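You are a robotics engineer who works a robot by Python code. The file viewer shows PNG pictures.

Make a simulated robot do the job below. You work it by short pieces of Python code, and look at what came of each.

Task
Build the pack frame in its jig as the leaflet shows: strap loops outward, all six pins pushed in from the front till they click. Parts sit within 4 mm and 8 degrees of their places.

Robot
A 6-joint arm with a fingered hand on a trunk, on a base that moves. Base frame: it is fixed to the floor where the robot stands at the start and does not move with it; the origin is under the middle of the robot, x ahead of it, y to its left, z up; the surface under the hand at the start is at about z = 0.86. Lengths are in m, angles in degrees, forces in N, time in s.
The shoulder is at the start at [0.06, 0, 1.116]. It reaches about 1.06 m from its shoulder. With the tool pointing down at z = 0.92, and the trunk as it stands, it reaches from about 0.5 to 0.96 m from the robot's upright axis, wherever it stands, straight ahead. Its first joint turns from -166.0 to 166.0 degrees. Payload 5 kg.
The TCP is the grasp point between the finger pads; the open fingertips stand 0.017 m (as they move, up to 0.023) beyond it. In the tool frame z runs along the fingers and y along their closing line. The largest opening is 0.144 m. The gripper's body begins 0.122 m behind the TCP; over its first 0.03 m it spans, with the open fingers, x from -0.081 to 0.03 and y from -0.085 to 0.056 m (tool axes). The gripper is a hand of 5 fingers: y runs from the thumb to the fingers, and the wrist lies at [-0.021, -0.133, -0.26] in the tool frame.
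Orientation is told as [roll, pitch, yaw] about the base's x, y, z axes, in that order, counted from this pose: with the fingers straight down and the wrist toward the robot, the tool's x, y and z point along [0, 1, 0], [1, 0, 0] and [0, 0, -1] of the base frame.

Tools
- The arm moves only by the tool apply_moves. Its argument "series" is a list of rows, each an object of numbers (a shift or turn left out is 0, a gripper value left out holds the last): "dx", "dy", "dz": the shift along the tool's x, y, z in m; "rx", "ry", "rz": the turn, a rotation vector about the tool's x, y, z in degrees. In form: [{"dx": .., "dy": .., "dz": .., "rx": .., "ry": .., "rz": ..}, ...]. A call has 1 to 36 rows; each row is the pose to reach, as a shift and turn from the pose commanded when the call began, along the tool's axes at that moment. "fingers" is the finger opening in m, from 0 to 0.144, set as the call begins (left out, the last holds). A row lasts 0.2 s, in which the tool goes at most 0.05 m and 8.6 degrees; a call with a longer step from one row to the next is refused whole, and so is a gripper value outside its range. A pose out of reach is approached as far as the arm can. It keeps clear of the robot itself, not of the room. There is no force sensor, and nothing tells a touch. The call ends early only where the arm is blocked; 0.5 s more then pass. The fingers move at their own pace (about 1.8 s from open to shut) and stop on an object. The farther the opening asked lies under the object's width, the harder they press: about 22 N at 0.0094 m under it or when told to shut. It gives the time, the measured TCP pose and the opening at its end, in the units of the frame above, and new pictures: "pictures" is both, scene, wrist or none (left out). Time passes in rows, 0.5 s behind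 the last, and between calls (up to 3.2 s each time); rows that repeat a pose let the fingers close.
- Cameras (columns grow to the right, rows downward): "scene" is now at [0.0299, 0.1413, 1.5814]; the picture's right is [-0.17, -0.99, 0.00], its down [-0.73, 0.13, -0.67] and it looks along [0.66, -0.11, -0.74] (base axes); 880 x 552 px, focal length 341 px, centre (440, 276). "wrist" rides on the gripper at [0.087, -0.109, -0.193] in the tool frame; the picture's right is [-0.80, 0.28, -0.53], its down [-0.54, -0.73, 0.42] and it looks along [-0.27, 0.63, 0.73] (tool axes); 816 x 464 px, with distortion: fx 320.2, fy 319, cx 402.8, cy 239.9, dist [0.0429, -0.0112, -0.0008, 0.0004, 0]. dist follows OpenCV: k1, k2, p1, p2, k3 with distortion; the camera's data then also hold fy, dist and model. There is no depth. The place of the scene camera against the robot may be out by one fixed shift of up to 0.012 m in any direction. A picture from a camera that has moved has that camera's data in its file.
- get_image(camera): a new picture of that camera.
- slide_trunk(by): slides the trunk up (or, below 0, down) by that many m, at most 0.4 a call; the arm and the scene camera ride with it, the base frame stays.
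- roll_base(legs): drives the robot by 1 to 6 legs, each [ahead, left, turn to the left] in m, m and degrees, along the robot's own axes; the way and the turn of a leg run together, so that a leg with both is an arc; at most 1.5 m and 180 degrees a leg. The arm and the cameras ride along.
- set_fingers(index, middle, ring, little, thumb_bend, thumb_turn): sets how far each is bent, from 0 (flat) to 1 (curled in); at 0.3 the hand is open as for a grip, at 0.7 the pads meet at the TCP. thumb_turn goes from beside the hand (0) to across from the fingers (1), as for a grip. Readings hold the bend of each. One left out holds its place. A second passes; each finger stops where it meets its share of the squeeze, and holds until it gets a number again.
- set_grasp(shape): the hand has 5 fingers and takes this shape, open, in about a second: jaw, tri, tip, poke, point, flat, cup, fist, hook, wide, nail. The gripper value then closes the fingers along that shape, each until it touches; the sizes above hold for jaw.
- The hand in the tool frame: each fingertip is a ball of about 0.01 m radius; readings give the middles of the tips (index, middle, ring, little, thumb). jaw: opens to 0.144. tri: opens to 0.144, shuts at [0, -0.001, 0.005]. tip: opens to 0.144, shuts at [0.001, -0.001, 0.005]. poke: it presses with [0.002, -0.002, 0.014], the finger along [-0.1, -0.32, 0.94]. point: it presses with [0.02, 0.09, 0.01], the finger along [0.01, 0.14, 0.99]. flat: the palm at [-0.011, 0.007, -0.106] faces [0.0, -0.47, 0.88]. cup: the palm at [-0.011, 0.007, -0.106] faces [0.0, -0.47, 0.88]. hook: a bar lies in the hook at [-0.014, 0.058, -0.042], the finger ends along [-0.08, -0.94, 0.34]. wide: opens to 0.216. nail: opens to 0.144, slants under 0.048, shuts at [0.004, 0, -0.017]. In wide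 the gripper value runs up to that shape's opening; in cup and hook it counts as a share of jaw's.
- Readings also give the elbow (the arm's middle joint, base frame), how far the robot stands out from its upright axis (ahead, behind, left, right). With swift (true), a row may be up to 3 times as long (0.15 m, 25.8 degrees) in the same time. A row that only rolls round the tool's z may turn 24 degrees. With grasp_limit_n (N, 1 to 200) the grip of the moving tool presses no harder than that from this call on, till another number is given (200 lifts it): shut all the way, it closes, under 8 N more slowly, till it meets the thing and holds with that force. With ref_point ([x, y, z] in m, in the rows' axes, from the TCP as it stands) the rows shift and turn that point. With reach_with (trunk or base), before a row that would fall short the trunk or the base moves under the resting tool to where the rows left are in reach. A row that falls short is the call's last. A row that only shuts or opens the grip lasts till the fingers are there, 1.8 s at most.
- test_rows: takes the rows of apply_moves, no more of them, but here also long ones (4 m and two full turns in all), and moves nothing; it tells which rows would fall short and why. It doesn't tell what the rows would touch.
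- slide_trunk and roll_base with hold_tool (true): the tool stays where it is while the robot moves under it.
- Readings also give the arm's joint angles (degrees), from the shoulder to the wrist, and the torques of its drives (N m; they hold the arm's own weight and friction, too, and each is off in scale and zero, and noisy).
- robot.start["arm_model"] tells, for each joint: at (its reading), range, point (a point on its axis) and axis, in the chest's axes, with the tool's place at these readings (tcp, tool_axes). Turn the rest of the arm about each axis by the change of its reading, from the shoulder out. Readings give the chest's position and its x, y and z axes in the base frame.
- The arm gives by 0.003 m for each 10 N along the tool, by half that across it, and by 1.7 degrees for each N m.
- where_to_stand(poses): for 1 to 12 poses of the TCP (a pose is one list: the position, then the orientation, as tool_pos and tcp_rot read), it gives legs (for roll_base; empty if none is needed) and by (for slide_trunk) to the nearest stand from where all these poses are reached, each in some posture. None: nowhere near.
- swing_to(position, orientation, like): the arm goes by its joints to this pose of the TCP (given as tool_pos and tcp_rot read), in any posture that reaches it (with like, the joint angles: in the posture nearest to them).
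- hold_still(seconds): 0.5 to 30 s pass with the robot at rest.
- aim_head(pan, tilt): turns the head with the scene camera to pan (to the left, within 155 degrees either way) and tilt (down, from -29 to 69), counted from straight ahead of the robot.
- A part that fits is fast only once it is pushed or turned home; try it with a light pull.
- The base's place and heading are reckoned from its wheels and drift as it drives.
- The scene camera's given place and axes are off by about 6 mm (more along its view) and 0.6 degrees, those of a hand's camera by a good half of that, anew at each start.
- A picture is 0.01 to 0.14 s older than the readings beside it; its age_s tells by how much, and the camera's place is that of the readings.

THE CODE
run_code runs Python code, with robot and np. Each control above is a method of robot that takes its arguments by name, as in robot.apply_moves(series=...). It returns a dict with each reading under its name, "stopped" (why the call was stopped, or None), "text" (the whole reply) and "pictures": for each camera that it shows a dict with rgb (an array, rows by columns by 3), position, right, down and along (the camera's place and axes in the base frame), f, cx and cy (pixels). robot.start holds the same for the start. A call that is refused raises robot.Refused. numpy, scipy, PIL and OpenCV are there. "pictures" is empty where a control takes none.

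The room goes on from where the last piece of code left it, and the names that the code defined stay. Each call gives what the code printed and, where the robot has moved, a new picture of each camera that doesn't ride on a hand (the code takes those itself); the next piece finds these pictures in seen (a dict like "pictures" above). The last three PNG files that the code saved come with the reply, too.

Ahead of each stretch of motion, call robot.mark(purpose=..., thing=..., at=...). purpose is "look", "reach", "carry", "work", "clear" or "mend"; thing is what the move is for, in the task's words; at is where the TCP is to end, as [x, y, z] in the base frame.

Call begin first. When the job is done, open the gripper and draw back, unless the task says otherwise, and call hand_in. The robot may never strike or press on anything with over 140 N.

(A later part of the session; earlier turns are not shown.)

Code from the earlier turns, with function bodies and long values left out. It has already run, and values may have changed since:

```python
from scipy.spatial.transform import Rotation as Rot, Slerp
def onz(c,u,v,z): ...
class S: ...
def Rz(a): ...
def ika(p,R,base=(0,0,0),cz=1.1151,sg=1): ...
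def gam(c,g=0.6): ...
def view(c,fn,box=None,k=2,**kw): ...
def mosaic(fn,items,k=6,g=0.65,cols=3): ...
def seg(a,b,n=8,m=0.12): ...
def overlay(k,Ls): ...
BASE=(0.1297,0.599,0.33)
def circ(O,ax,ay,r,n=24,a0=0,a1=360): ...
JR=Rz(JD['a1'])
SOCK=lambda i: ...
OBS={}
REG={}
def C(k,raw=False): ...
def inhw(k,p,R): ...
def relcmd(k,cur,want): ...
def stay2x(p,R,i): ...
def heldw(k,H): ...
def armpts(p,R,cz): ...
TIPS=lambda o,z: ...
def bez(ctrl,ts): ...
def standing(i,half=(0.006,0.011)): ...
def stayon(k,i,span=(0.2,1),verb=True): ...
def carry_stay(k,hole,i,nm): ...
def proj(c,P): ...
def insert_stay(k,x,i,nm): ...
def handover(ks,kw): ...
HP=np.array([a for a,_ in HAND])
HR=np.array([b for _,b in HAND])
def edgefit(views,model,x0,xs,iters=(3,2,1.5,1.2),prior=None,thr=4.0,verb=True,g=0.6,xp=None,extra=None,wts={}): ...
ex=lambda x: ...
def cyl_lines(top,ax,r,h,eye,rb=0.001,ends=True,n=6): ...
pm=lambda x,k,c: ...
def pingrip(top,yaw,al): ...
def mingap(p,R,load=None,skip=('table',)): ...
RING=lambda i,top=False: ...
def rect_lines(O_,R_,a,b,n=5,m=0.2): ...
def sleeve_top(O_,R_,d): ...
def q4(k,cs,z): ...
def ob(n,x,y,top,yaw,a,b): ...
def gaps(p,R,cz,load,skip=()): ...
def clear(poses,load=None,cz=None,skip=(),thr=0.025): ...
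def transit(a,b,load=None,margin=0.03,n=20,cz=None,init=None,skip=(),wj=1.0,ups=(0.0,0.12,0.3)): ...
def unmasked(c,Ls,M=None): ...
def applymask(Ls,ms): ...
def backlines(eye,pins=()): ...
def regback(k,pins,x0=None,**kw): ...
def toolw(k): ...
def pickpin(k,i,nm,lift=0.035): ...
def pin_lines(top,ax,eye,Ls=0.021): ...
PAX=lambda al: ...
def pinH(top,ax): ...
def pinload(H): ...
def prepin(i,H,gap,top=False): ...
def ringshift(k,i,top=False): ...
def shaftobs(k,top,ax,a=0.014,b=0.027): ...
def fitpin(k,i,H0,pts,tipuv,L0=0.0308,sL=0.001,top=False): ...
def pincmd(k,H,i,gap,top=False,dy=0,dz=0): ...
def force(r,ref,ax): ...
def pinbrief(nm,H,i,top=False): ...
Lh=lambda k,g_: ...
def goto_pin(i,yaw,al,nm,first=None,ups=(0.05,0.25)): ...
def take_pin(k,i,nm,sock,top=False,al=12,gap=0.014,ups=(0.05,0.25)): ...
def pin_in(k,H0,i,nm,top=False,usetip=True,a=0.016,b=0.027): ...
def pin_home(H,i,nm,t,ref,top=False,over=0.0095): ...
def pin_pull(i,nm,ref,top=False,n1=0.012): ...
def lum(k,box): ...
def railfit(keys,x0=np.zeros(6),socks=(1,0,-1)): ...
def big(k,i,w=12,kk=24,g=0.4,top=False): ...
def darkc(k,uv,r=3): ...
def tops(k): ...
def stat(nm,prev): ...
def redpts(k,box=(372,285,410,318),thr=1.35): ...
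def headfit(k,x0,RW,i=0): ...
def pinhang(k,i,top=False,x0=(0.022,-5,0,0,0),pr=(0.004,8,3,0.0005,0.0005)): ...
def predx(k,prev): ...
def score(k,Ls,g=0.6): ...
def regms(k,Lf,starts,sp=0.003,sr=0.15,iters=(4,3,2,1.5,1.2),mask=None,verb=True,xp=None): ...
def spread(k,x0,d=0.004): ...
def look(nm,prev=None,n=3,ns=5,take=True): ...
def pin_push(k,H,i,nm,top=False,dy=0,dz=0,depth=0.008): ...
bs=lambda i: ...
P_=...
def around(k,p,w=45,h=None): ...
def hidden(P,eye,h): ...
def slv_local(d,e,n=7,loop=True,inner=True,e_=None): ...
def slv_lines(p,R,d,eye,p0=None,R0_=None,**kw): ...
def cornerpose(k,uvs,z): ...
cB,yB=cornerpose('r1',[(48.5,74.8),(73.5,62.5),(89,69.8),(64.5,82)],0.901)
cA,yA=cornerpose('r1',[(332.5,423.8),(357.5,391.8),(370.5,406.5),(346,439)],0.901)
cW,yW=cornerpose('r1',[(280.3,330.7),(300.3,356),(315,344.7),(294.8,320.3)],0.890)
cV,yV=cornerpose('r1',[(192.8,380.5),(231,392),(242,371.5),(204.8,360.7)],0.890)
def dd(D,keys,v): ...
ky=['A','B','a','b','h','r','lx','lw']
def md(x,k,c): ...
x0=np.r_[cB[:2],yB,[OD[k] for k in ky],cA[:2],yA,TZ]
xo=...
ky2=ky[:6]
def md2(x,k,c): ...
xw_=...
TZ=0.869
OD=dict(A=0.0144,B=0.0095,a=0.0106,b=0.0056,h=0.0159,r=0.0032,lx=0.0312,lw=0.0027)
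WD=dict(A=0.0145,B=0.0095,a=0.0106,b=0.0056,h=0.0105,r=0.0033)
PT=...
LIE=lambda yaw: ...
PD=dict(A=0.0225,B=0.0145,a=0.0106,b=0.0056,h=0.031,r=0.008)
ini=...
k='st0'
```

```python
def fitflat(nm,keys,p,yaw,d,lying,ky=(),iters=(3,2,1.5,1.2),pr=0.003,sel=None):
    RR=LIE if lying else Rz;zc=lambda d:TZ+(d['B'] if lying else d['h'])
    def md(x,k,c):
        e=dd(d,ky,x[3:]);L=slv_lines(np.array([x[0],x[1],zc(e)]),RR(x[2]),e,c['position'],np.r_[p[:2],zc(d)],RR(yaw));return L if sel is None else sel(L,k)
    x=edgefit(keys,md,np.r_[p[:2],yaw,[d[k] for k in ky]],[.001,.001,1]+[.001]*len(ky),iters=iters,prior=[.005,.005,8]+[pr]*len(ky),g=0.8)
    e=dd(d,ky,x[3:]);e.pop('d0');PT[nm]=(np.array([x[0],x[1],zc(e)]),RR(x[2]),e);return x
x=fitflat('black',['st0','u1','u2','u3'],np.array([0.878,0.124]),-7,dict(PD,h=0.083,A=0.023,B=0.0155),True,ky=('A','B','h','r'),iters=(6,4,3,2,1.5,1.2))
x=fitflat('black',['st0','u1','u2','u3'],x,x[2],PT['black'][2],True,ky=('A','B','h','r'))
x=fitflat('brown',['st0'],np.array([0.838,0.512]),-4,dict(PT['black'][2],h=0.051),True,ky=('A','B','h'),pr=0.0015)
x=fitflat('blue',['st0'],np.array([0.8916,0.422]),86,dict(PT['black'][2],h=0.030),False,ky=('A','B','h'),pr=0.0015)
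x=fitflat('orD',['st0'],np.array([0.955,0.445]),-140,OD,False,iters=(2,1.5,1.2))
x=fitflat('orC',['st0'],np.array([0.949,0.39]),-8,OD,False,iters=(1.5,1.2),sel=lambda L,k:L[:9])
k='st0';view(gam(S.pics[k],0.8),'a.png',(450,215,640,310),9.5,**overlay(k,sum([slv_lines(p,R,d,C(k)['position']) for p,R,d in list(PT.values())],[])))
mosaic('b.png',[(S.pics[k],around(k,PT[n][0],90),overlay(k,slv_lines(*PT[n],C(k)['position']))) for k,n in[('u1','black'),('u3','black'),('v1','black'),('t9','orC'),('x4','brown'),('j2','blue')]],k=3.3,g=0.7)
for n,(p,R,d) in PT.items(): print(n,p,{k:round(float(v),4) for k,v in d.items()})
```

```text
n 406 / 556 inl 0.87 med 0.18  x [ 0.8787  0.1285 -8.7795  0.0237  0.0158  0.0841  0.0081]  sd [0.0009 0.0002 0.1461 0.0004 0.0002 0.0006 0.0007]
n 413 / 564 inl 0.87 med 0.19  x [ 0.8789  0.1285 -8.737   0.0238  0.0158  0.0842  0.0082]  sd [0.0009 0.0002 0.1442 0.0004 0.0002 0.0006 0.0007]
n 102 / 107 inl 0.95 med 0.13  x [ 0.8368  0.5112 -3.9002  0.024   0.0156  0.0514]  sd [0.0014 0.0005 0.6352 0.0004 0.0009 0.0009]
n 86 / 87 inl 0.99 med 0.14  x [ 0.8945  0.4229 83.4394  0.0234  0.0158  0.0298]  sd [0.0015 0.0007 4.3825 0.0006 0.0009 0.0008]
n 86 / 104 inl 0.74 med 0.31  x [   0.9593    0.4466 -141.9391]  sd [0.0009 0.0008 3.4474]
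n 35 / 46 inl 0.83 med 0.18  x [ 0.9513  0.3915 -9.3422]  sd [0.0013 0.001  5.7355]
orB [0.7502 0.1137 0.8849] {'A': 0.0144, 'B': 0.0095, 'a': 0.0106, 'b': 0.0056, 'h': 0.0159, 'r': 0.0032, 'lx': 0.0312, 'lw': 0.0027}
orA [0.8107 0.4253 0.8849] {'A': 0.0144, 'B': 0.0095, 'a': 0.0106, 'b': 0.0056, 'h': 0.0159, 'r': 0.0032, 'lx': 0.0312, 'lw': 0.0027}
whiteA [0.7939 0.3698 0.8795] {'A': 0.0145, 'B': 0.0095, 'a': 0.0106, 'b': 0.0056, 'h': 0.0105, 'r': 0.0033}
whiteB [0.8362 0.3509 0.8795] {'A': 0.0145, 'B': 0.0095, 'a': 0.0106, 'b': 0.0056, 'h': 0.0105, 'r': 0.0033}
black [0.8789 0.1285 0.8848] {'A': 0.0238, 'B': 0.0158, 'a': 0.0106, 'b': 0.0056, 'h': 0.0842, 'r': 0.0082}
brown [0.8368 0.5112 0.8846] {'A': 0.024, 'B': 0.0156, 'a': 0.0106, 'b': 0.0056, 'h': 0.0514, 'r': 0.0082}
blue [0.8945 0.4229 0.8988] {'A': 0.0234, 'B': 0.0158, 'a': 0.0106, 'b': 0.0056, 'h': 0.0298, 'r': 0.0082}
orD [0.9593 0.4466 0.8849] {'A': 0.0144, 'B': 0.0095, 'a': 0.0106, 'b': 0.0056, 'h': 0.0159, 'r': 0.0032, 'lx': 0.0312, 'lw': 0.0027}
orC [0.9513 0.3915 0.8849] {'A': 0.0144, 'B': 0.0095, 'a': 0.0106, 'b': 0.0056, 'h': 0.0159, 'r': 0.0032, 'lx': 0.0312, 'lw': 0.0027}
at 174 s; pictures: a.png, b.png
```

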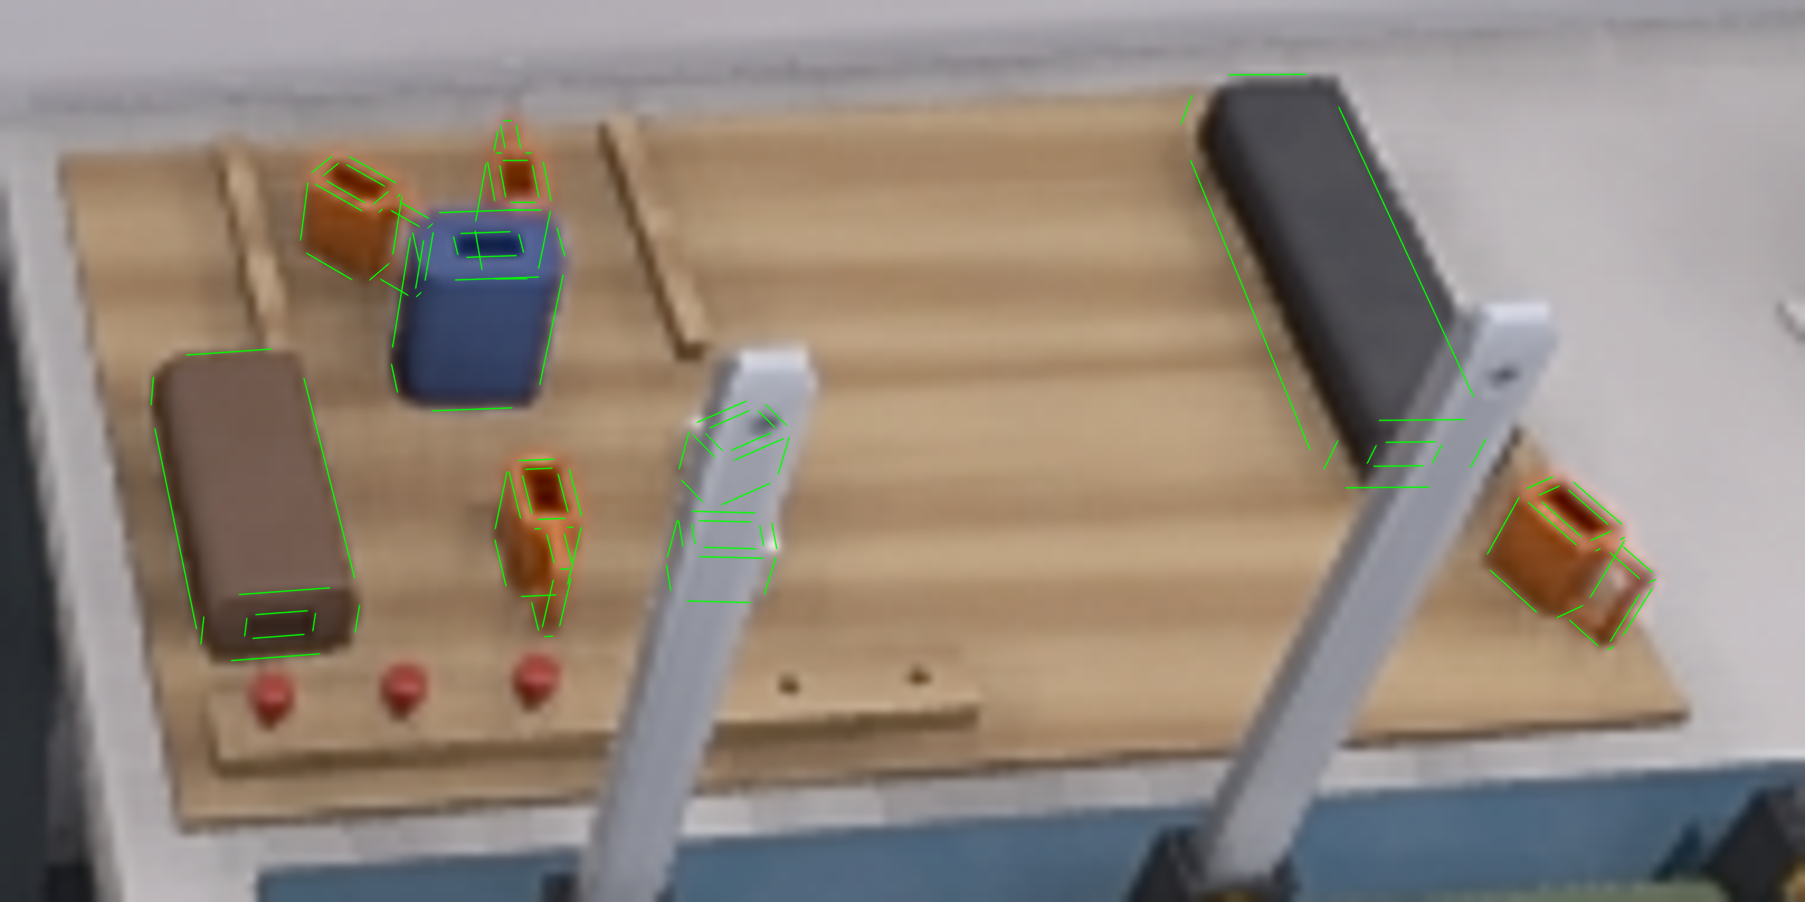

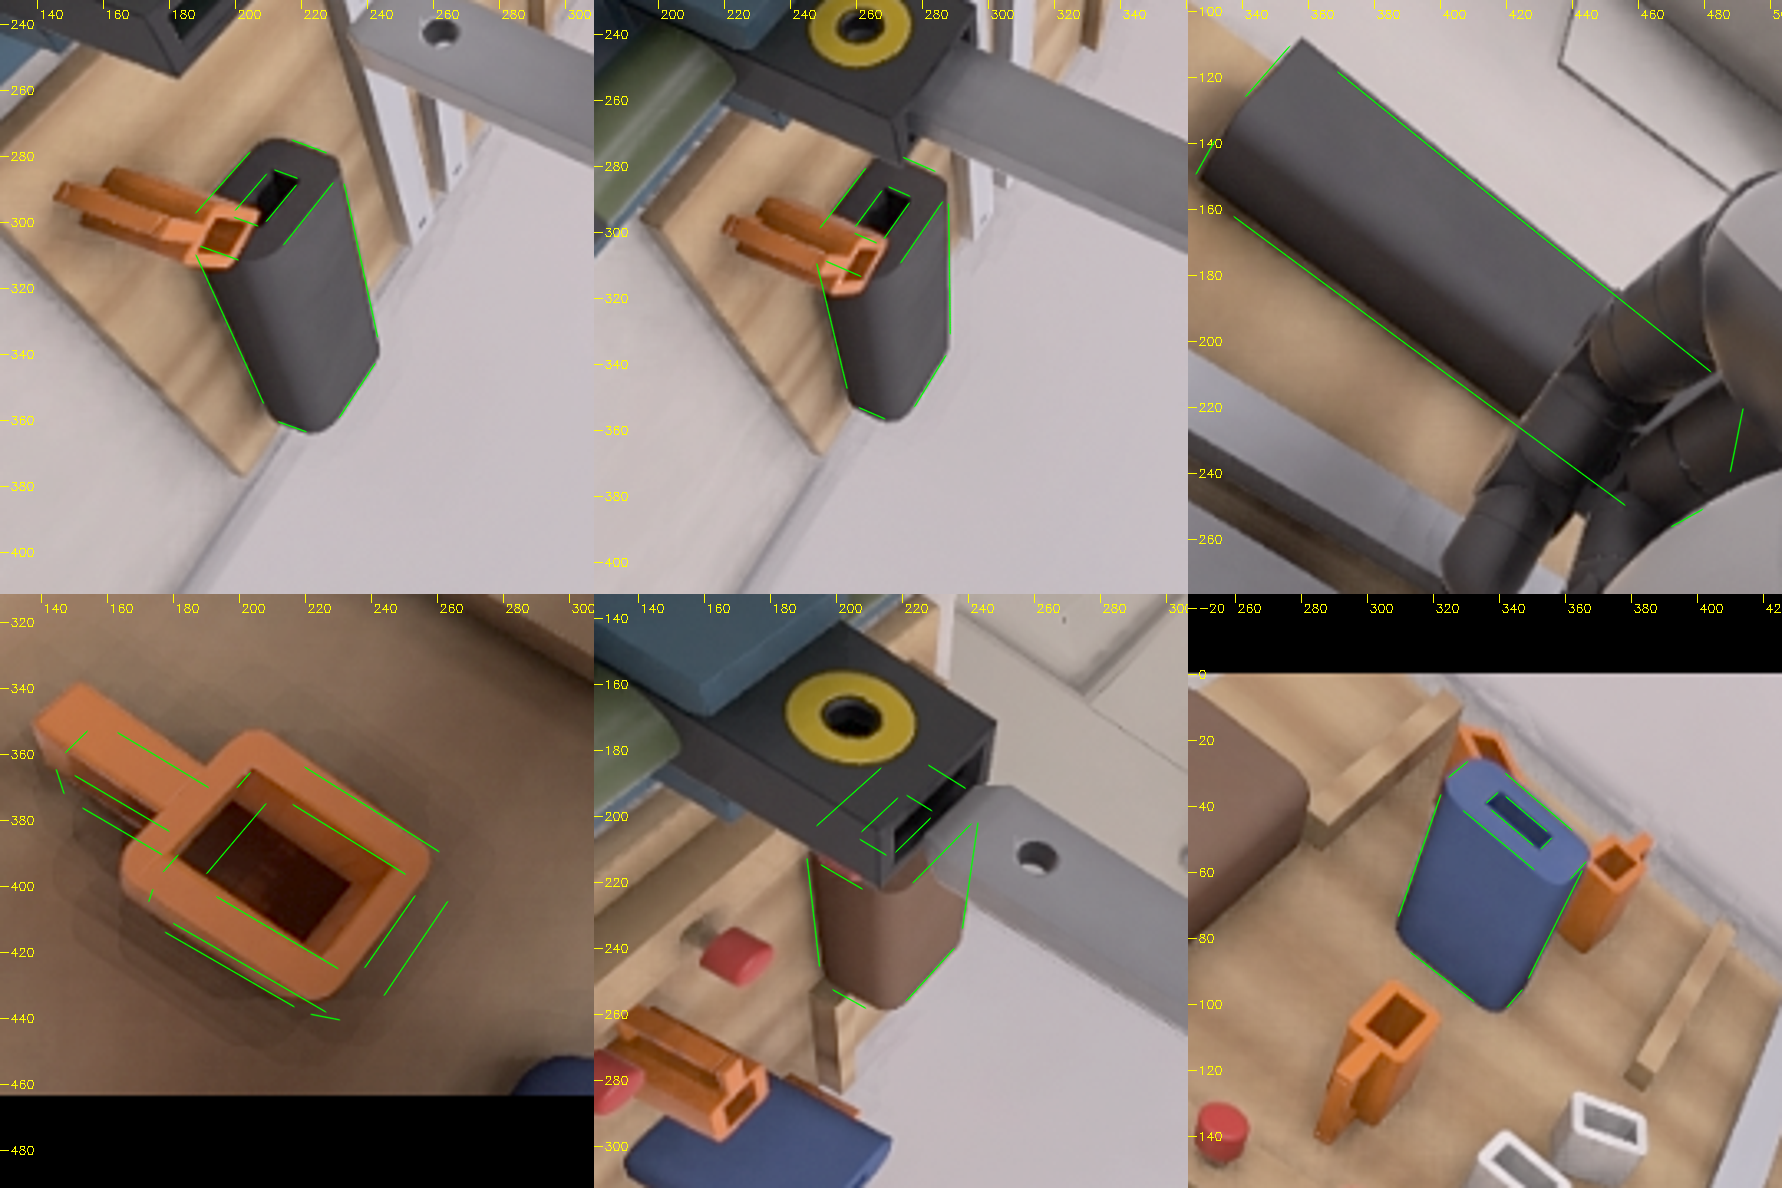

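```python
def selb(L,k):
    if k!='st0': return L
    out=[]
    for l in L:
        uv=proj(C(k),l);v=(uv[:,0]<594+(264-uv[:,1])*0.62-1.5)|(uv[:,1]<245)
        if v.sum()>=2: out.append(l[v])
    return out
BD=dict(A=0.0238,B=0.0158,a=0.0106,b=0.0056,h=0.084,r=0.0082)
p_,y_=np.array([0.879,0.1215]),-5.0
mk_={}
def fixed(sel):
    memo={}
    def f(L,k):
        if k not in memo:
            memo[k]=[]
            for l in L:
                uv=proj(C(k),l);memo[k].append(sel(uv,k))
        return [l[v] for l,v in zip(L,memo[k]) if v.sum()>=2]
    return f
sb=lambda uv,k:((uv[:,0]<594+(264-uv[:,1])*0.62-1.5)|(uv[:,1]<245)) if k=='st0' else (uv[:,0]>3)
x=fitflat('black',['st0'],p_,y_,BD,True,ky=('h',),iters=(3,2,1.5,1.2),sel=fixed(sb))
x=fitflat('black',['st0','p1','q1','r1'],x,x[2],PT['black'][2],True,ky=('A','B','h'),iters=(4,3,2,1.5,1.2),sel=fixed(sb),pr=0.001)
mosaic('b.png',[(S.pics[k],around(k,PT[n][0]+[dx,0,0],90),overlay(k,slv_lines(*PT[n],C(k)['position']))) for k,n,dx in[('u1','black',0),('p1','black',-0.05),('v1','black',0),('r1','black',-0.07),('q1','black',-0.06),('x1','black',0)]],k=3.3,g=0.7)
k='st0';view(gam(S.pics[k],0.8),'a.png',(560,215,640,290),9.5,**overlay(k,slv_lines(*PT['black'],C(k)['position'])))
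```

```text
n 84 / 84 inl 0.99 med 0.22  x [ 0.8769  0.1207 -6.1795  0.0833]  sd [0.0028 0.0006 0.6571 0.0026]
n 170 / 170 inl 1.0 med 0.14  x [ 0.8754  0.1214 -6.599   0.023   0.0162  0.0837]  sd [0.0006 0.0005 0.2286 0.0005 0.0004 0.0007]
at 174 s; pictures: b.png, a.png
```

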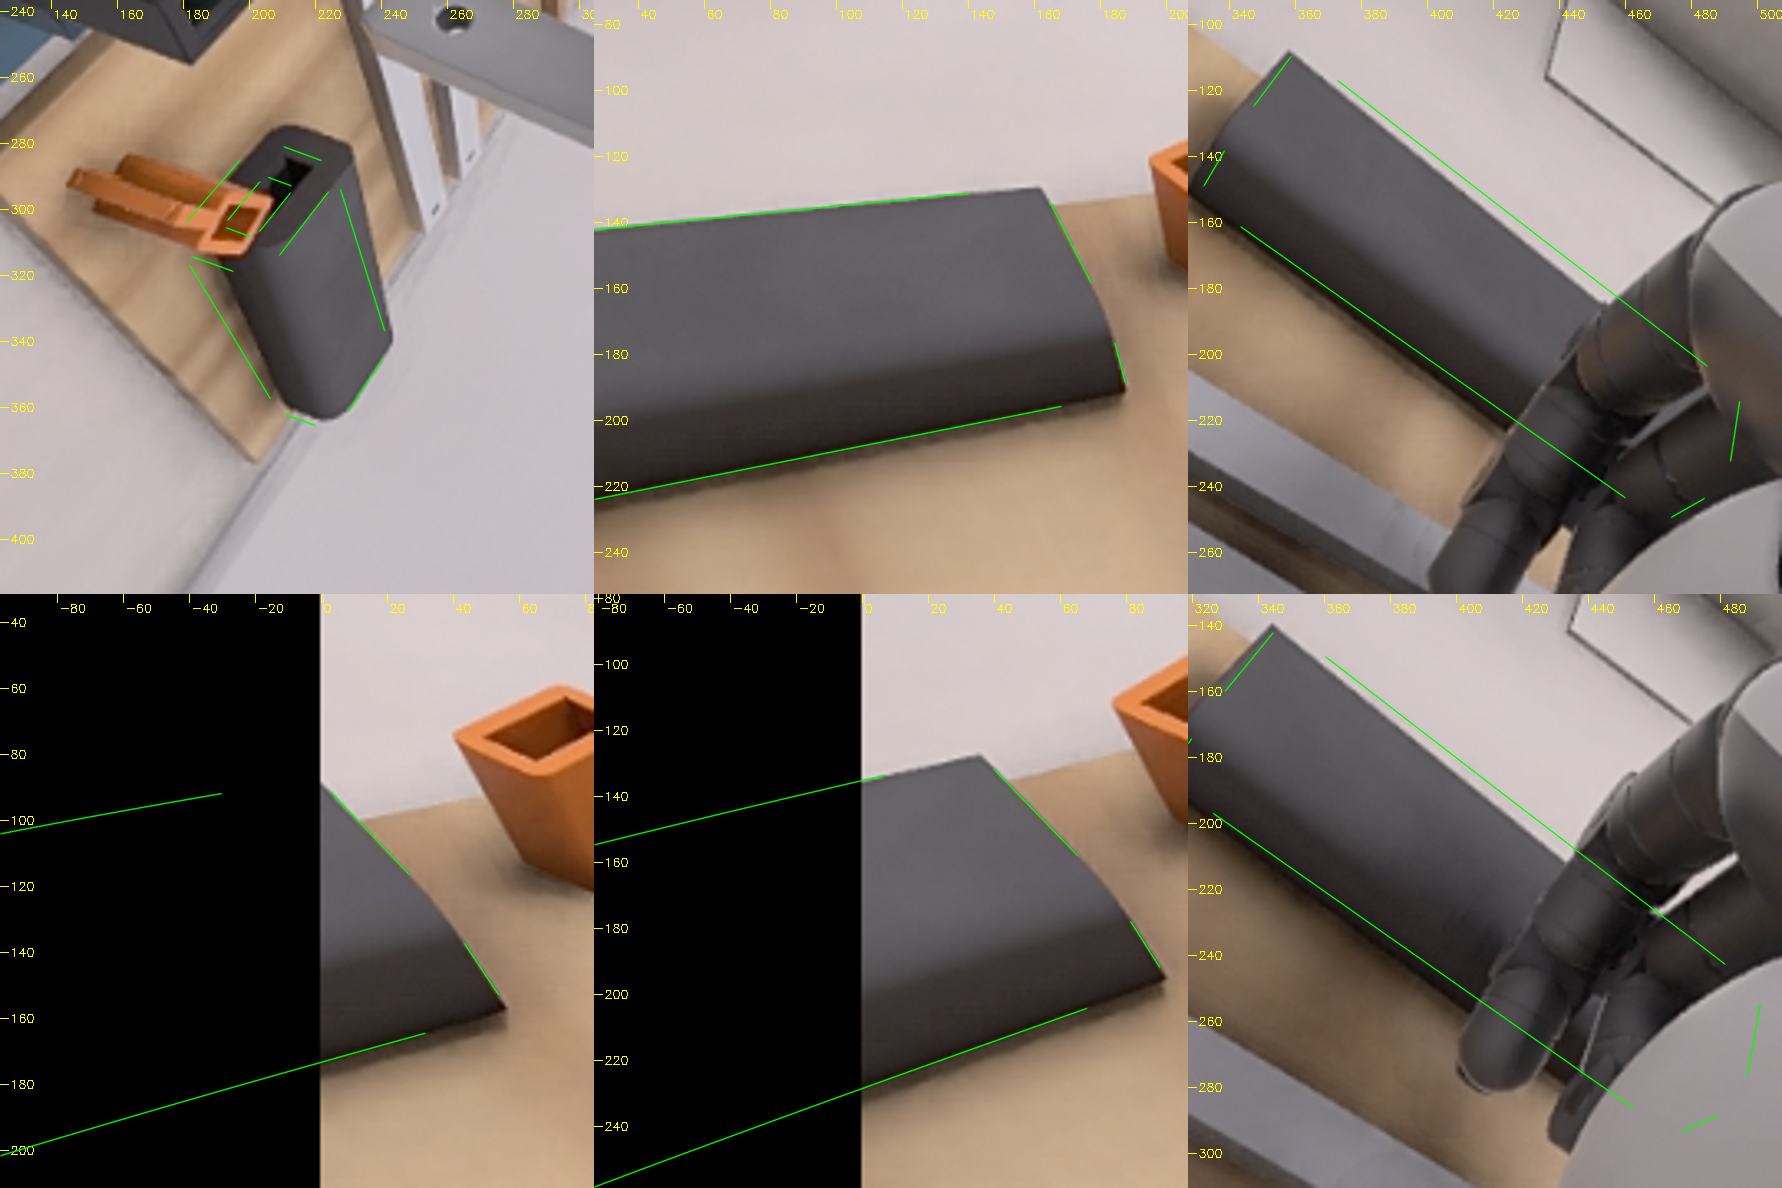

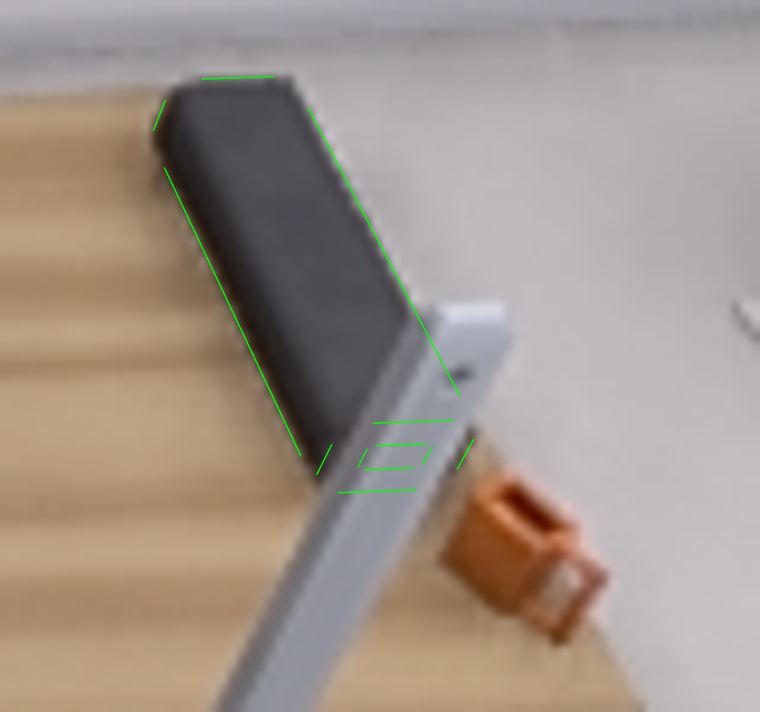

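```python
for j,(p,r_) in enumerate(zip(HP,HR)): print(j,np.round(p*1e3),round(r_*1e3),end=' | ')
print()
for k in('table','wall','switch','leaflet','tube','plate'): print(k,OBS[k][0],np.round(Rot.from_matrix(OBS[k][1]).as_euler('ZYX',degrees=True),1),OBS[k][2])
def hand_ov(k):
    c=C('s'+k);tp_,tR_=toolw(k);L=[]
    for p,r_ in zip(HP,HR): L.append(circ(tp_+tR_@p,c['right'],c['down'],r_,14))
    return overlay('s'+k,L)
u,v=proj(C('sr8'),toolw('r8')[0])[0]
mosaic('a.png',[(S.pics['sr8'],(485,305,615,415)),(S.pics['sr8'],(485,305,615,415),hand_ov('r8'))],k=7,g=0.8)
```

```text
0 [  87. -109. -193.] 30 | 1 [  50. -110. -210.] 20 | 2 [ -22.  -15. -125.] 55 | 3 [ -21.  -50. -160.] 50 | 4 [ -21.  -90. -205.] 48 | 5 [  5. -65. -85.] 27 | 6 [  3. -45. -35.] 16 | 7 [  5.  45. -60.] 18 | 8 [-20.  40. -60.] 20 | 9 [-45.  35. -70.] 22 | 10 [-62.  25. -85.] 20 | 11 [  12.   38. -105.] 22 | 12 [ -22.   38. -108.] 22 | 13 [ -58.   28. -112.] 23 | 14 [  8.  58. -55.] 16 | 15 [  4.  45. -30.] 13 | 16 [   8.  -60. -130.] 27 | 17 [ -56.  -20. -145.] 27 | 
table [ 0.7128 -0.3557  0.43  ] [-4.4  0.   0. ] [0.28  0.93  0.436]
wall [1.545 0.3   1.   ] [-1.5  0.   0. ] [0.5 2.  2. ]
switch [1.045 0.415 1.19 ] [0. 0. 0.] [0.015 0.05  0.06 ]
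leaflet [ 0.76  -0.235  1.   ] [0. 0. 0.] [0.1   0.215 0.15 ]
tube [0.6226 0.2973 0.8881] [-4.6  0.   0. ] [0.012 0.243 0.014]
plate [0.6226 0.2973 0.8681] [-4.6  0.   0. ] [0.068 0.25  0.004]
at 174 s; pictures: a.png
```

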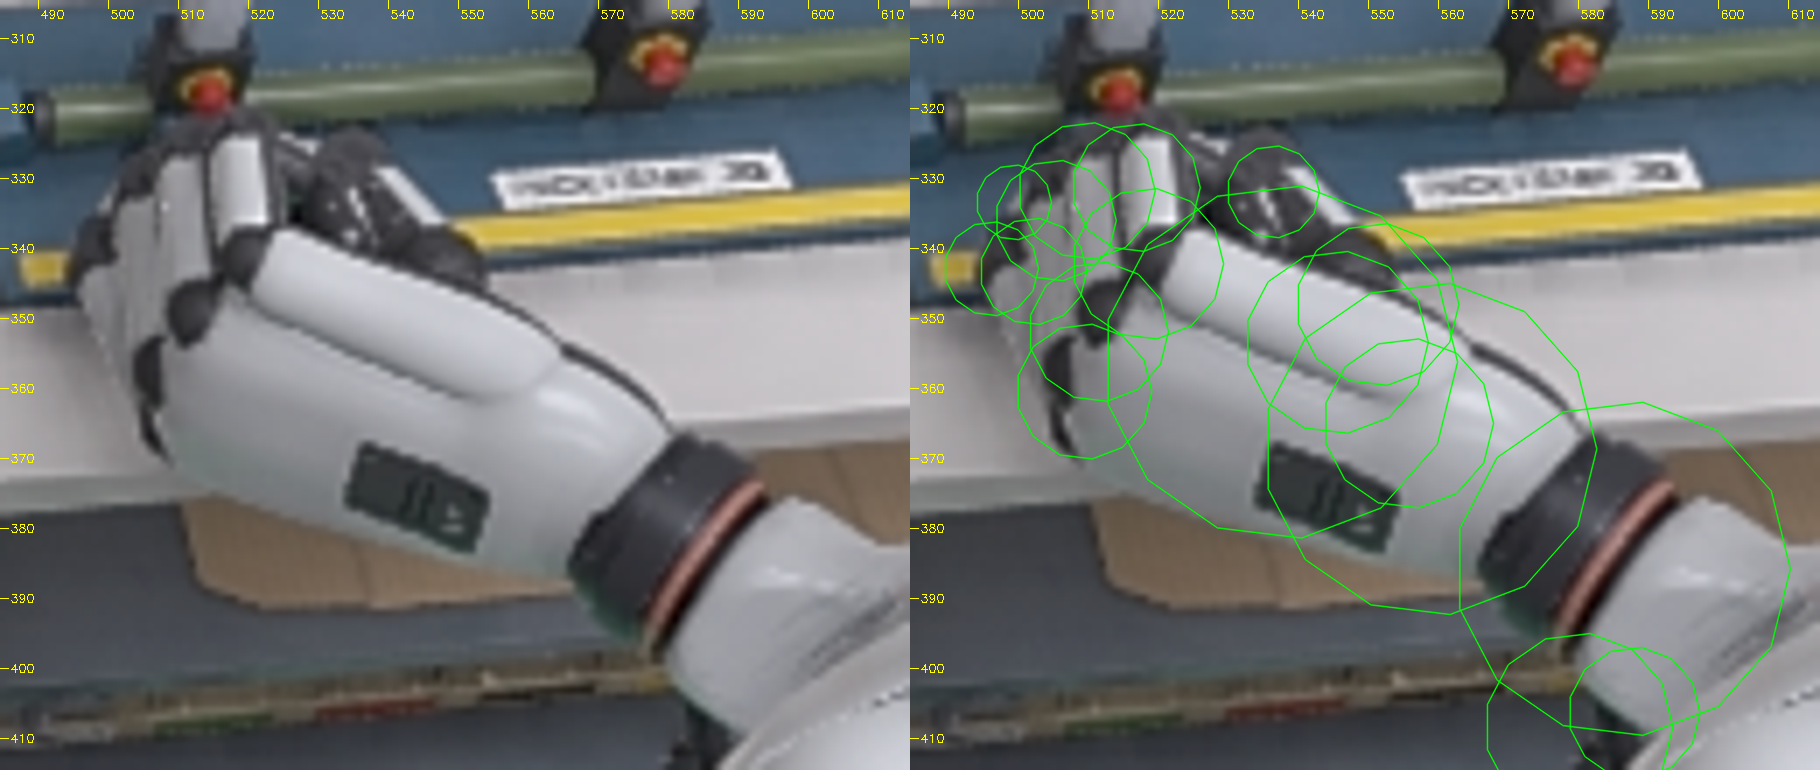

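```python
def setobs(n):
    p,R,d=PT[n]
    if 'lx' in d: OBS[n]=(p+R[:,0]*(d['lx']-d['A'])/2,R,np.array([(d['lx']+d['A'])/2,d['B'],d['h']]))
    else: OBS[n]=(p,R,np.array([d['A'],d['B'],d['h']]))
    S.obsver+=1
for n in PT: setobs(n)
OBS['holder']=(np.array([0.7432,0.4268,0.875]),Rz(-4.56),np.array([0.012,0.115,0.006]));S.obsver+=1
PP=np.array([0.004,-0.0015,-0.017])
def sgrip(p,R,s,th,zg,xg=0.0):
    X,Z=s*R[:,0],R[:,2];c_,s_=np.cos(np.radians(th)),np.sin(np.radians(th));xt=c_*X+s_*Z;zt=s_*X-c_*Z;Rt=np.array([xt,np.cross(zt,xt),zt]).T
    return p+Z*zg+X*xg-Rt@PP,Rt
def NT(o): return [((0.004,-0.0015+s*(o/2+0.010),-0.017),0.0105) for s in(1,-1)]+[((0.004,-0.0015+s*(o/2+0.006),-0.008),0.005) for s in(1,-1)]
def L2(load): return (np.array([x for x,_ in load]),np.array([x for _,x in load]))
def worst(p,R,load,skip=(),cz=None):
    g_,d=gaps(p,R,cz or S.last['chest position'][2],L2(load) if load else None,skip);nm=[k for k in OBS if k not in skip];i,j=np.unravel_index(g_.argmin(),g_.shape);return g_.min(),nm[i],j
CZ=S.last['chest position'][2]
for n in('orA','orB','orC','orD','whiteA','whiteB','blue'):
    p,R,d=PT[n]
    for s in(1,-1):
        o=[]
        for th in(0,15,30,38):
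            g=sgrip(p,R,s,th,d['h']-0.006 if n!='blue' else 0.015);q,dd_,m=ika(*g,BASE,CZ);w=worst(*g,NT(2*d['B']+0.014),skip=(n,'table'))
            o.append('th%d m%.0f %s %.0f#%d q(%d,%d,%d)'%(th,m,w[1],w[0]*1e3,w[2],q[4],q[5],q[6]))
        print(n,s,' | '.join(o))
print()
for i in(1,-1):
    for s in(1,-1):   # +1: tool x toward the left
        for th in(0,15,30,38):
            o=[]
            for z in(1.165,1.10,1.03,0.955):
                g=sgrip(np.r_[SOCK(i)[:2],z],JR@Rz(90),s,th,0.006);q,dd_,m=ika(*g,BASE,CZ);w=worst(*g,None);o.append('m%.0f %s %.0f#%d q(%d,%d,%d)'%(m,w[1],w[0]*1e3,w[2],q[4],q[5],q[6]))
            print(i,s,th,' | '.join(o))
```

```text
orA 1 th0 m21 brown 6#15 q(8,91,-150) | th15 m-2 blue -12#9 q(-12,124,-147) | th30 m-58 blue -24#10 q(-33,152,-156) | th38 m-85 blue -23#10 q(-50,170,-169)
orA -1 th0 m70 whiteA 5#15 q(-63,68,102) | th15 m41 whiteA 4#15 q(-74,51,131) | th30 m4 whiteA 3#15 q(-98,44,167) | th38 m-1 whiteA 2#15 q(-114,46,-172)
orB 1 th0 m-108 leaflet -35#35 q(-45,152,147) | th15 m-140 leaflet -14#35 q(-73,173,135) | th30 m-173 stay0 -26#29 q(-88,180,135) | th38 m-190 stay0 -34#29 q(-92,180,139)
orB -1 th0 m46 stay0 -2#34 q(-61,30,72) | th15 m15 stay0 3#34 q(-67,9,95) | th30 m17 stay-1 -24#4 q(146,12,-114) | th38 m27 stay-1 -32#3 q(136,23,-107)
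orC 1 th0 m-1 wall -31#0 q(-66,96,72) | th15 m56 orD -5#6 q(-65,66,107) | th30 m31 blue -8#2 q(-79,50,141) | th38 m11 blue -18#2 q(-93,46,161)
orC -1 th0 m-77 orD -6#15 q(-1,112,-143) | th15 m-138 wall -23#35 q(-13,129,-143) | th30 m-195 wall -78#35 q(-28,148,-149) | th38 m-222 wall -104#35 q(-41,164,-159)
orD 1 th0 m-143 wall -64#35 q(-35,145,160) | th15 m-182 wall -112#35 q(-60,164,152) | th30 m-220 wall -155#35 q(-82,180,144) | th38 m-240 wall -175#35 q(-86,180,147)
orD -1 th0 m62 orC 3#15 q(-57,42,69) | th15 m31 orC 1#15 q(-60,20,90) | th30 m3 blue -8#2 q(-147,7,-168) | th38 m-3 blue -20#2 q(166,15,-124)
whiteA 1 th0 m15 whiteB -6#36 q(83,9,-100) | th15 m42 stay0 -32#35 q(72,28,-94) | th30 m69 stay0 -39#34 q(66,45,-93) | th38 m67 stay0 -15#34 q(64,54,-93)
whiteA -1 th0 m-14 stay1 -50#29 q(-77,162,100) | th15 m-11 stay1 -36#29 q(-84,159,111) | th30 m-15 orA -10#9 q(-95,160,118) | th38 m-19 blue -11#5 q(-104,163,119)
whiteB 1 th0 m59 stay0 5#33 q(45,39,-103) | th15 m61 stay0 -1#33 q(35,59,-97) | th30 m44 stay0 -19#31 q(28,80,-93) | th38 m19 stay0 -33#31 q(24,92,-91)
whiteB -1 th0 m-24 stay1 -40#29 q(-79,146,85) | th15 m7 blue -2#5 q(-70,121,117) | th30 m28 blue -12#5 q(-73,109,140) | th38 m22 orA -20#10 q(-77,107,149)
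blue 1 th0 m23 orD 7#36 q(28,15,-44) | th15 m45 orD 7#36 q(51,30,-69) | th30 m65 orD 7#36 q(56,46,-76) | th38 m62 stay0 -7#33 q(57,54,-77)
blue -1 th0 m-94 switch -48#35 q(-93,180,84) | th15 m-91 wall -36#35 q(-95,171,100) | th30 m-94 wall -40#35 q(-110,175,103) | th38 m-98 wall -43#35 q(-120,180,102)

1 1 0 m62 stay1 46#6 q(11,41,-45) | m45 stay1 19#8 q(21,30,-51) | m29 stay1 -38#2 q(42,19,-67) | m21 stay1 -38#2 q(90,14,-114)
1 1 15 m75 stay1 45#6 q(27,53,-63) | m68 stay1 21#6 q(38,45,-71) | m57 stay1 -12#2 q(52,37,-85) | m50 stay1 -12#2 q(73,33,-106)
1 1 30 m82 stay1 44#6 q(35,66,-74) | m87 stay1 22#6 q(43,60,-81) | m79 stay1 11#2 q(53,54,-92) | m66 stay1 11#2 q(64,51,-106)
1 1 38 m86 stay1 43#6 q(38,73,-78) | m86 stay0 19#17 q(44,68,-85) | m77 stay0 7#17 q(52,63,-95) | m65 stay0 7#17 q(61,60,-106)
1 -1 0 m17 stay1 46#6 q(-63,146,113) | m33 stay1 19#8 q(-52,131,125) | m38 stay1 -38#2 q(-44,118,134) | m31 stay1 -38#2 q(-38,106,140)
1 -1 15 m21 stay1 45#6 q(-69,143,127) | m33 stay1 21#6 q(-59,128,139) | m24 stay1 -12#2 q(-51,116,148) | m16 stay1 -12#2 q(-45,105,155)
1 -1 30 m21 stay1 44#6 q(-78,143,138) | m21 stay1 22#6 q(-68,129,150) | m11 stay1 11#2 q(-60,118,160) | m3 stay1 11#2 q(-55,107,168)
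1 -1 38 m20 stay1 43#6 q(-83,144,143) | m16 stay1 22#6 q(-73,131,156) | m6 stay1 21#2 q(-65,120,166) | m-2 stay1 21#2 q(-60,110,174)
-1 1 0 m83 stay-1 46#6 q(18,65,-88) | m79 stay-1 19#8 q(24,57,-92) | m73 stay-1 -38#2 q(32,50,-98) | m65 stay-1 -38#2 q(41,44,-106)
-1 1 15 m80 stay-1 45#6 q(16,83,-89) | m79 stay-1 21#6 q(21,76,-92) | m75 stay-1 -12#2 q(27,69,-96) | m70 stay-1 -12#2 q(32,63,-101)
-1 1 30 m63 stay-1 44#6 q(15,101,-90) | m70 stay-1 22#6 q(18,94,-92) | m72 stay-1 11#2 q(22,88,-95) | m66 stay-1 11#2 q(26,82,-98)
-1 1 38 m54 stay-1 43#6 q(14,110,-89) | m60 stay-1 22#6 q(17,103,-92) | m66 stay-1 21#2 q(20,97,-95) | m60 stay-1 21#2 q(23,92,-97)
-1 -1 0 m-16 stay-1 46#6 q(-114,180,47) | m15 stay-1 19#8 q(-83,149,80) | m31 stay-1 -38#2 q(-70,133,95) | m42 stay-1 -38#2 q(-62,122,105)
-1 -1 15 m24 stay-1 45#6 q(-84,139,97) | m37 stay-1 21#6 q(-74,127,109) | m47 stay-1 -12#2 q(-68,116,119) | m44 stay-1 -12#2 q(-63,107,127)
-1 -1 30 m39 stay-1 44#6 q(-83,125,121) | m41 stay-1 22#6 q(-77,116,131) | m32 stay-1 11#2 q(-73,108,139) | m24 stay-1 11#2 q(-70,100,147)
-1 -1 38 m40 stay-1 43#6 q(-86,120,131) | m31 stay0 19#17 q(-81,113,141) | m22 stay0 7#17 q(-77,105,149) | m15 stay0 7#17 q(-75,99,157)
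at 174 s; pictures: none, as the robot has not moved
```

```python
seen_=set()
for l in S.log:
    if l.get('shape') and round(l['opening'],3) not in seen_:
        seen_.add(round(l['opening'],3))
        if l['opening']>0.008: print(l['shape'],l['opening'],l['fingertips'][0],l['fingertips'][1],l['fingertips'][4],l['bend'])
for n,s in(('orA',1),):
    p,R,d=PT[n]
    for th in(0,5,10):
        g=sgrip(p,R,s,th,0.007);q,dd_,m=ika(*g,BASE,CZ);g_,_=gaps(*g,CZ,L2(NT(0.034)),(n,'table'));nm=[k for k in OBS if k not in(n,'table')]
        print(th,round(m),np.round(q),{k:'%.0f#%d'%(g_[i].min()*1e3,g_[i].argmin()) for i,k in enumerate(nm) if g_[i].min()<0.04})
```

```text
jaw 0.1437 [0.0102, 0.0817, 0.005] [-0.0158, 0.0811, 0.0061] [-0.0002, -0.0836, 0.0033] [0.3, 0.3, 0.3, 0.3, 0.3, 0.97]
tri 0.1111 [0.0119, 0.0647, 0.0067] [-0.0116, 0.0657, 0.0053] [0.0, -0.0659, 0.0047] [0.39, 0.4, 0.95, 0.96, 0.39, 0.99]
tri 0.0446 [0.0113, 0.0332, 0.0048] [-0.0115, 0.0329, 0.0063] [0.0002, -0.0341, 0.0041] [0.58, 0.57, 0.95, 0.96, 0.58, 1.0]
tri 0.0166 [0.0134, 0.0177, 0.0062] [-0.0134, 0.0179, 0.0052] [-0.0003, -0.0202, 0.0038] [0.65, 0.66, 0.97, 0.98, 0.65, 1.0]
tri 0.0164 [0.0134, 0.0177, 0.0062] [-0.0142, 0.0166, 0.0054] [-0.0003, -0.0202, 0.0038] [0.66, 0.66, 1.0, 1.0, 0.65, 1.0]
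tri 0.0406 [0.0117, 0.0294, 0.0064] [-0.0116, 0.0304, 0.0051] [-0.0012, -0.0319, 0.0038] [0.59, 0.59, 0.97, 0.97, 0.59, 1.0]
tri 0.0289 [0.0124, 0.024, 0.0062] [-0.012, 0.0259, 0.0048] [-0.0004, -0.0262, 0.0037] [0.62, 0.62, 0.95, 0.96, 0.62, 1.0]
tri 0.0117 [0.0132, 0.0156, 0.0058] [-0.0133, 0.0151, 0.0048] [-0.0002, -0.0187, 0.0037] [0.67, 0.68, 0.99, 1.0, 0.66, 1.0]
tri 0.0279 [0.0128, 0.0241, 0.0046] [-0.012, 0.0237, 0.0053] [-0.0002, -0.0257, 0.0043] [0.62, 0.62, 0.95, 0.97, 0.62, 1.0]
nail 0.0512 [0.0022, 0.0321, -0.0132] [-0.0116, -0.0057, -0.0669] [0.0026, -0.0341, -0.0158] [0.67, 0.93, 0.95, 0.96, 0.48, 1.0]
nail 0.0305 [0.0029, 0.0252, -0.0163] [-0.0126, -0.0055, -0.0671] [0.004, -0.0267, -0.018] [0.71, 0.93, 0.95, 0.96, 0.48, 1.0]
nail 0.0153 [0.0045, 0.0176, -0.0159] [-0.0121, -0.0057, -0.0749] [0.0034, -0.019, -0.0183] [0.73, 0.97, 0.98, 1.0, 0.5, 1.0]
nail 0.0127 [0.0037, 0.0161, -0.016] [-0.0124, -0.0036, -0.0798] [0.0029, -0.0184, -0.0175] [0.73, 0.99, 1.0, 1.0, 0.52, 1.0]
nail 0.0097 [0.0046, 0.0148, -0.0158] [-0.0123, -0.0034, -0.0822] [0.0031, -0.0166, -0.0182] [0.74, 1.0, 1.0, 1.0, 0.52, 1.0]
nail 0.0087 [0.0041, 0.0152, -0.0147] [-0.0125, -0.003, -0.0838] [0.0031, -0.0166, -0.0182] [0.73, 1.0, 1.0, 1.0, 0.52, 1.0]
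nail 0.0309 [0.0027, 0.0251, -0.0164] [-0.0128, -0.0064, -0.0674] [0.0029, -0.0256, -0.0177] [0.71, 0.93, 0.95, 0.97, 0.48, 1.0]
nail 0.0177 [0.0045, 0.0209, -0.0174] [-0.0123, -0.0059, -0.0771] [0.0023, -0.015, -0.0182] [0.72, 0.98, 0.99, 1.0, 0.54, 1.0]
nail 0.0231 [0.0046, 0.0223, -0.0146] [-0.0121, -0.0056, -0.0687] [0.0029, -0.0237, -0.018] [0.72, 0.93, 0.95, 0.96, 0.48, 1.0]
nail 0.0243 [0.0027, 0.0224, -0.0162] [-0.0119, -0.0052, -0.0664] [0.0038, -0.0225, -0.0184] [0.72, 0.93, 0.95, 0.96, 0.48, 1.0]
nail 0.0196 [0.0037, 0.0206, -0.0163] [-0.0129, -0.005, -0.0677] [0.0035, -0.0209, -0.0171] [0.73, 0.93, 0.95, 0.96, 0.5, 1.0]
0 21 [  26.   62.    0.   59.    8.   92. -151.] {'blue': '4#9', 'whiteA': '4#6', 'whiteB': '16#6', 'brown': '5#15'}
5 24 [  26.   66.    0.   51.    3.  100. -148.] {'blue': '-2#9', 'whiteA': '4#6', 'whiteB': '16#6', 'brown': '5#15'}
10 18 [  25.   72.    0.   40.   -4.  109. -147.] {'blue': '-8#9', 'stay1': '33#30', 'whiteA': '4#6', 'whiteB': '15#6', 'brown': '5#15'}
at 174 s; pictures: none, as the robot has not moved
```

```python
PP=np.array([0.001,-0.001,0.005])
def NT(o): return [((0.002,-0.001+s*(o/2+0.0107),0.005),0.0105) for s in(1,-1)]+[((0.002,-0.001+s*(o/2+0.012),0.012),0.0055) for s in(1,-1)]+[((0.003,-0.001+s*(o/2+0.021),-0.011),0.012) for s in(1,-1)]+[((0.004,-0.001+s*(o/2+0.031),-0.026),0.0135) for s in(1,-1)]
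def near(g,load,skip,thr=0.03):
    q,dd_,m=ika(*g,BASE,CZ);g_,_=gaps(*g,CZ,L2(load) if load else None,skip);nm=[k for k in OBS if k not in skip]
    return 'm%.0f q(%d,%d,%d) '%(m,q[4],q[5],q[6])+' '.join('%s:%.0f#%d'%(k,g_[i].min()*1e3,g_[i].argmin()) for i,k in enumerate(nm) if g_[i].min()<thr)
for n,s,o,rot in(('orA',1,0.032,0),('orA',-1,0.032,0),('orC',1,0.032,0),('orD',-1,0.032,0),('orB',-1,0.032,0),('whiteB',1,0.042,90),('whiteB',-1,0.042,90),('whiteA',1,0.042,90),('whiteA',-1,0.042,90),('blue',1,0.065,90),('blue',-1,0.065,90)):
    p,R,d=PT[n]
    for th in(0,10,20,30):
        g=sgrip(p,R@Rz(rot),s,th,min(0.012,d['h']-0.007));print(n,s,th,near(g,NT(o),(n,'table'),0.02))
print()
for i,rot,s in((1,90,1),(-1,90,1),(-1,0,1),(-1,0,-1)):
    for th in(0,10,20,25,30):
        print(i,rot,s,th,' | '.join(near(sgrip(np.r_[SOCK(i)[:2],z],JR@Rz(rot),s,th,0.008),None,(),0.025) for z in(1.165,1.06,0.95)))
```

```text
orA 1 0 m21 q(7,93,-150) whiteA:6#37 brown:16#42
orA 1 10 m18 q(-4,111,-147) blue:11#9 whiteA:7#37 brown:16#42
orA 1 20 m-24 q(-23,140,-152) blue:-1#9 stay1:-10#29 whiteA:7#37 brown:16#42
orA 1 30 m-64 q(-35,155,-158) blue:-13#9 stay1:-16#29 whiteA:7#37 brown:14#42
orA -1 0 m72 q(-63,70,99) whiteA:7#36 brown:16#43
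orA -1 10 m54 q(-68,58,118) whiteA:7#36 brown:16#43
orA -1 20 m32 q(-79,48,140) whiteA:7#36 brown:15#43
orA -1 30 m6 q(-97,44,165) whiteA:7#36 brown:14#43
orC 1 0 m-3 q(-68,100,69) wall:-34#0 switch:13#0 orD:-2#41
orC 1 10 m42 q(-63,75,95) wall:1#0 switch:8#0 orD:-2#41
orC 1 20 m55 q(-68,60,117) blue:17#9 orD:-3#41
orC 1 30 m31 q(-79,50,140) blue:12#2 orD:-4#41
orD -1 0 m64 q(-56,44,66) orC:12#40
orD -1 10 m44 q(-55,29,78) orC:10#40
orD -1 20 m22 q(-62,14,98) blue:14#9 orC:8#40
orD -1 30 m1 q(-145,6,-170) blue:9#9 stay1:7#33 orC:6#40
orB -1 0 m48 q(-58,32,69) stay0:11#34
orB -1 10 m27 q(-56,17,78) stay-1:19#4 stay0:9#34
orB -1 20 m6 q(-72,3,105) stay-1:-11#4
orB -1 30 m17 q(140,11,-107) stay-1:-27#3
whiteB 1 0 m-39 q(-28,140,172) blue:9#9 stay0:4#30 stay1:19#29 whiteA:7#40 orA:7#42
whiteB 1 10 m-71 q(-41,151,169) blue:-2#9 stay1:2#29 whiteA:8#36 orA:6#42
whiteB 1 20 m-104 q(-60,168,159) wall:9#35 blue:-13#9 stay1:-13#29 whiteA:8#36 orA:4#42
whiteB 1 30 m-135 q(-76,180,153) wall:-29#35 blue:-26#9 stay1:-25#29 whiteA:8#36 orA:3#42 orC:14#10 orD:16#10
whiteB -1 0 m67 q(-66,44,88) whiteA:10#37 orA:5#43
whiteB -1 10 m47 q(-74,31,108) stay1:10#34 whiteA:8#41 orA:7#43
whiteB -1 20 m30 q(-99,21,142) stay1:-24#34 whiteA:5#41 orA:8#43
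whiteB -1 30 m2 q(-144,21,-169) stay1:-31#34 whiteA:3#41 orA:9#43
whiteA 1 0 m21 q(8,92,-150) orA:-7#40
whiteA 1 10 m16 q(-4,111,-146) blue:6#9 stay0:13#31 orA:-6#40
whiteA 1 20 m-26 q(-22,139,-151) blue:-6#9 stay0:-14#30 orA:-6#40
whiteA 1 30 m-66 q(-33,153,-156) blue:-10#9 stay0:-7#30 orA:-6#40
whiteA -1 0 m72 q(-63,69,100) orA:-6#41
whiteA -1 10 m53 q(-68,57,119) orA:-6#41
whiteA -1 20 m30 q(-80,48,141) stay1:14#34 orA:-7#41
whiteA -1 30 m5 q(-98,44,167) stay1:-0#4 orA:-7#41
blue 1 0 m-15 q(-4,117,-146) stay1:-1#29 brown:13#36
blue 1 10 m-59 q(-12,128,-146) stay1:-8#29 brown:13#36
blue 1 20 m-101 q(-21,140,-149) wall:4#35 stay1:-16#29 brown:14#36
blue 1 30 m-141 q(-34,155,-155) wall:-36#35 stay1:-22#29 brown:13#38
blue -1 0 m61 q(-63,82,86) brown:15#37
blue -1 10 m67 q(-64,67,105) brown:15#37
blue -1 20 m46 q(-71,55,125) brown:15#37
blue -1 30 m22 q(-85,47,149) brown:15#37

1 90 1 0 m67 q(8,44,-43)  | m41 q(24,27,-52) stay1:5#2 | m21 q(76,14,-99) stay1:-41#2
1 90 1 10 m72 q(20,52,-56)  | m57 q(37,38,-69) stay1:8#2 | m42 q(69,27,-100) stay1:-20#2
1 90 1 20 m76 q(28,61,-65)  | m74 q(43,49,-78) stay1:15#2 | m61 q(65,40,-101) stay1:1#2
1 90 1 25 m79 q(30,65,-69)  | m82 q(44,54,-82) stay1:20#2 | m70 q(63,46,-102) stay0:18#17 stay1:10#2
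1 90 1 30 m81 q(33,70,-72)  | m87 q(45,59,-85) stay0:20#17 stay1:23#6 | m69 q(60,52,-102) stay0:9#17 stay1:19#2
-1 90 1 0 m84 q(16,68,-87)  | m78 q(26,55,-94) stay-1:5#2 | m67 q(39,45,-104) stay-1:-41#2
-1 90 1 10 m83 q(15,81,-88)  | m78 q(24,68,-93) stay-1:8#2 | m71 q(33,58,-101) stay-1:-20#2
-1 90 1 20 m71 q(14,93,-89)  | m78 q(21,81,-93) stay-1:15#2 | m73 q(28,71,-99) stay-1:1#2
-1 90 1 25 m65 q(13,99,-89)  | m76 q(20,87,-93) stay-1:20#2 | m70 q(26,78,-98) stay-1:10#2
-1 90 1 30 m57 q(12,105,-89)  | m70 q(19,93,-93) stay-1:23#6 | m66 q(24,84,-97) stay-1:19#2
-1 0 1 0 m97 q(-54,66,52)  | m81 q(-57,54,67) stay-1:6#2 | m65 q(-65,43,84) stay-1:-38#2
-1 0 1 10 m80 q(-46,53,59)  | m60 q(-53,40,76) stay-1:11#2 | m45 q(-70,30,101) stay-1:-16#2
-1 0 1 20 m58 q(-39,38,64)  | m38 q(-52,25,87) stay-1:18#6 | m27 q(-91,18,131) stay-1:5#2
-1 0 1 25 m48 q(-34,31,66)  | m27 q(-55,18,95) stay-1:18#6 | m12 q(-116,15,159) stay-1:15#2
-1 0 1 30 m36 q(-29,24,67)  | m16 q(-65,10,111) stay-1:19#6 | m3 q(-146,15,-168) stay-1:19#6
-1 0 -1 0 m-26 q(-59,180,144)  | m3 q(-41,156,158) stay-1:6#2 | m-1 q(-23,130,172) leaflet:23#4 stay-1:-38#2
-1 0 -1 10 m-52 q(-64,180,149)  | m-25 q(-67,180,145) stay-1:11#2 | m-16 q(-69,180,141) leaflet:9#4 stay-1:-16#2
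-1 0 -1 20 m-76 q(-69,180,153)  | m-52 q(-71,180,149) stay-1:18#6 | m-41 q(-73,180,146) leaflet:0#35 stay-1:1#32
-1 0 -1 25 m-87 q(-71,180,156)  | m-65 q(-73,180,152) stay-1:18#6 | m-56 q(-75,180,148) leaflet:-11#35 stay-1:-7#32
-1 0 -1 30 m-98 q(-73,180,158)  | m-77 q(-75,180,154) stay-1:19#6 | m-70 q(-77,180,151) leaflet:-23#35 stay-1:-14#32
at 174 s; pictures: none, as the robot has not moved
```

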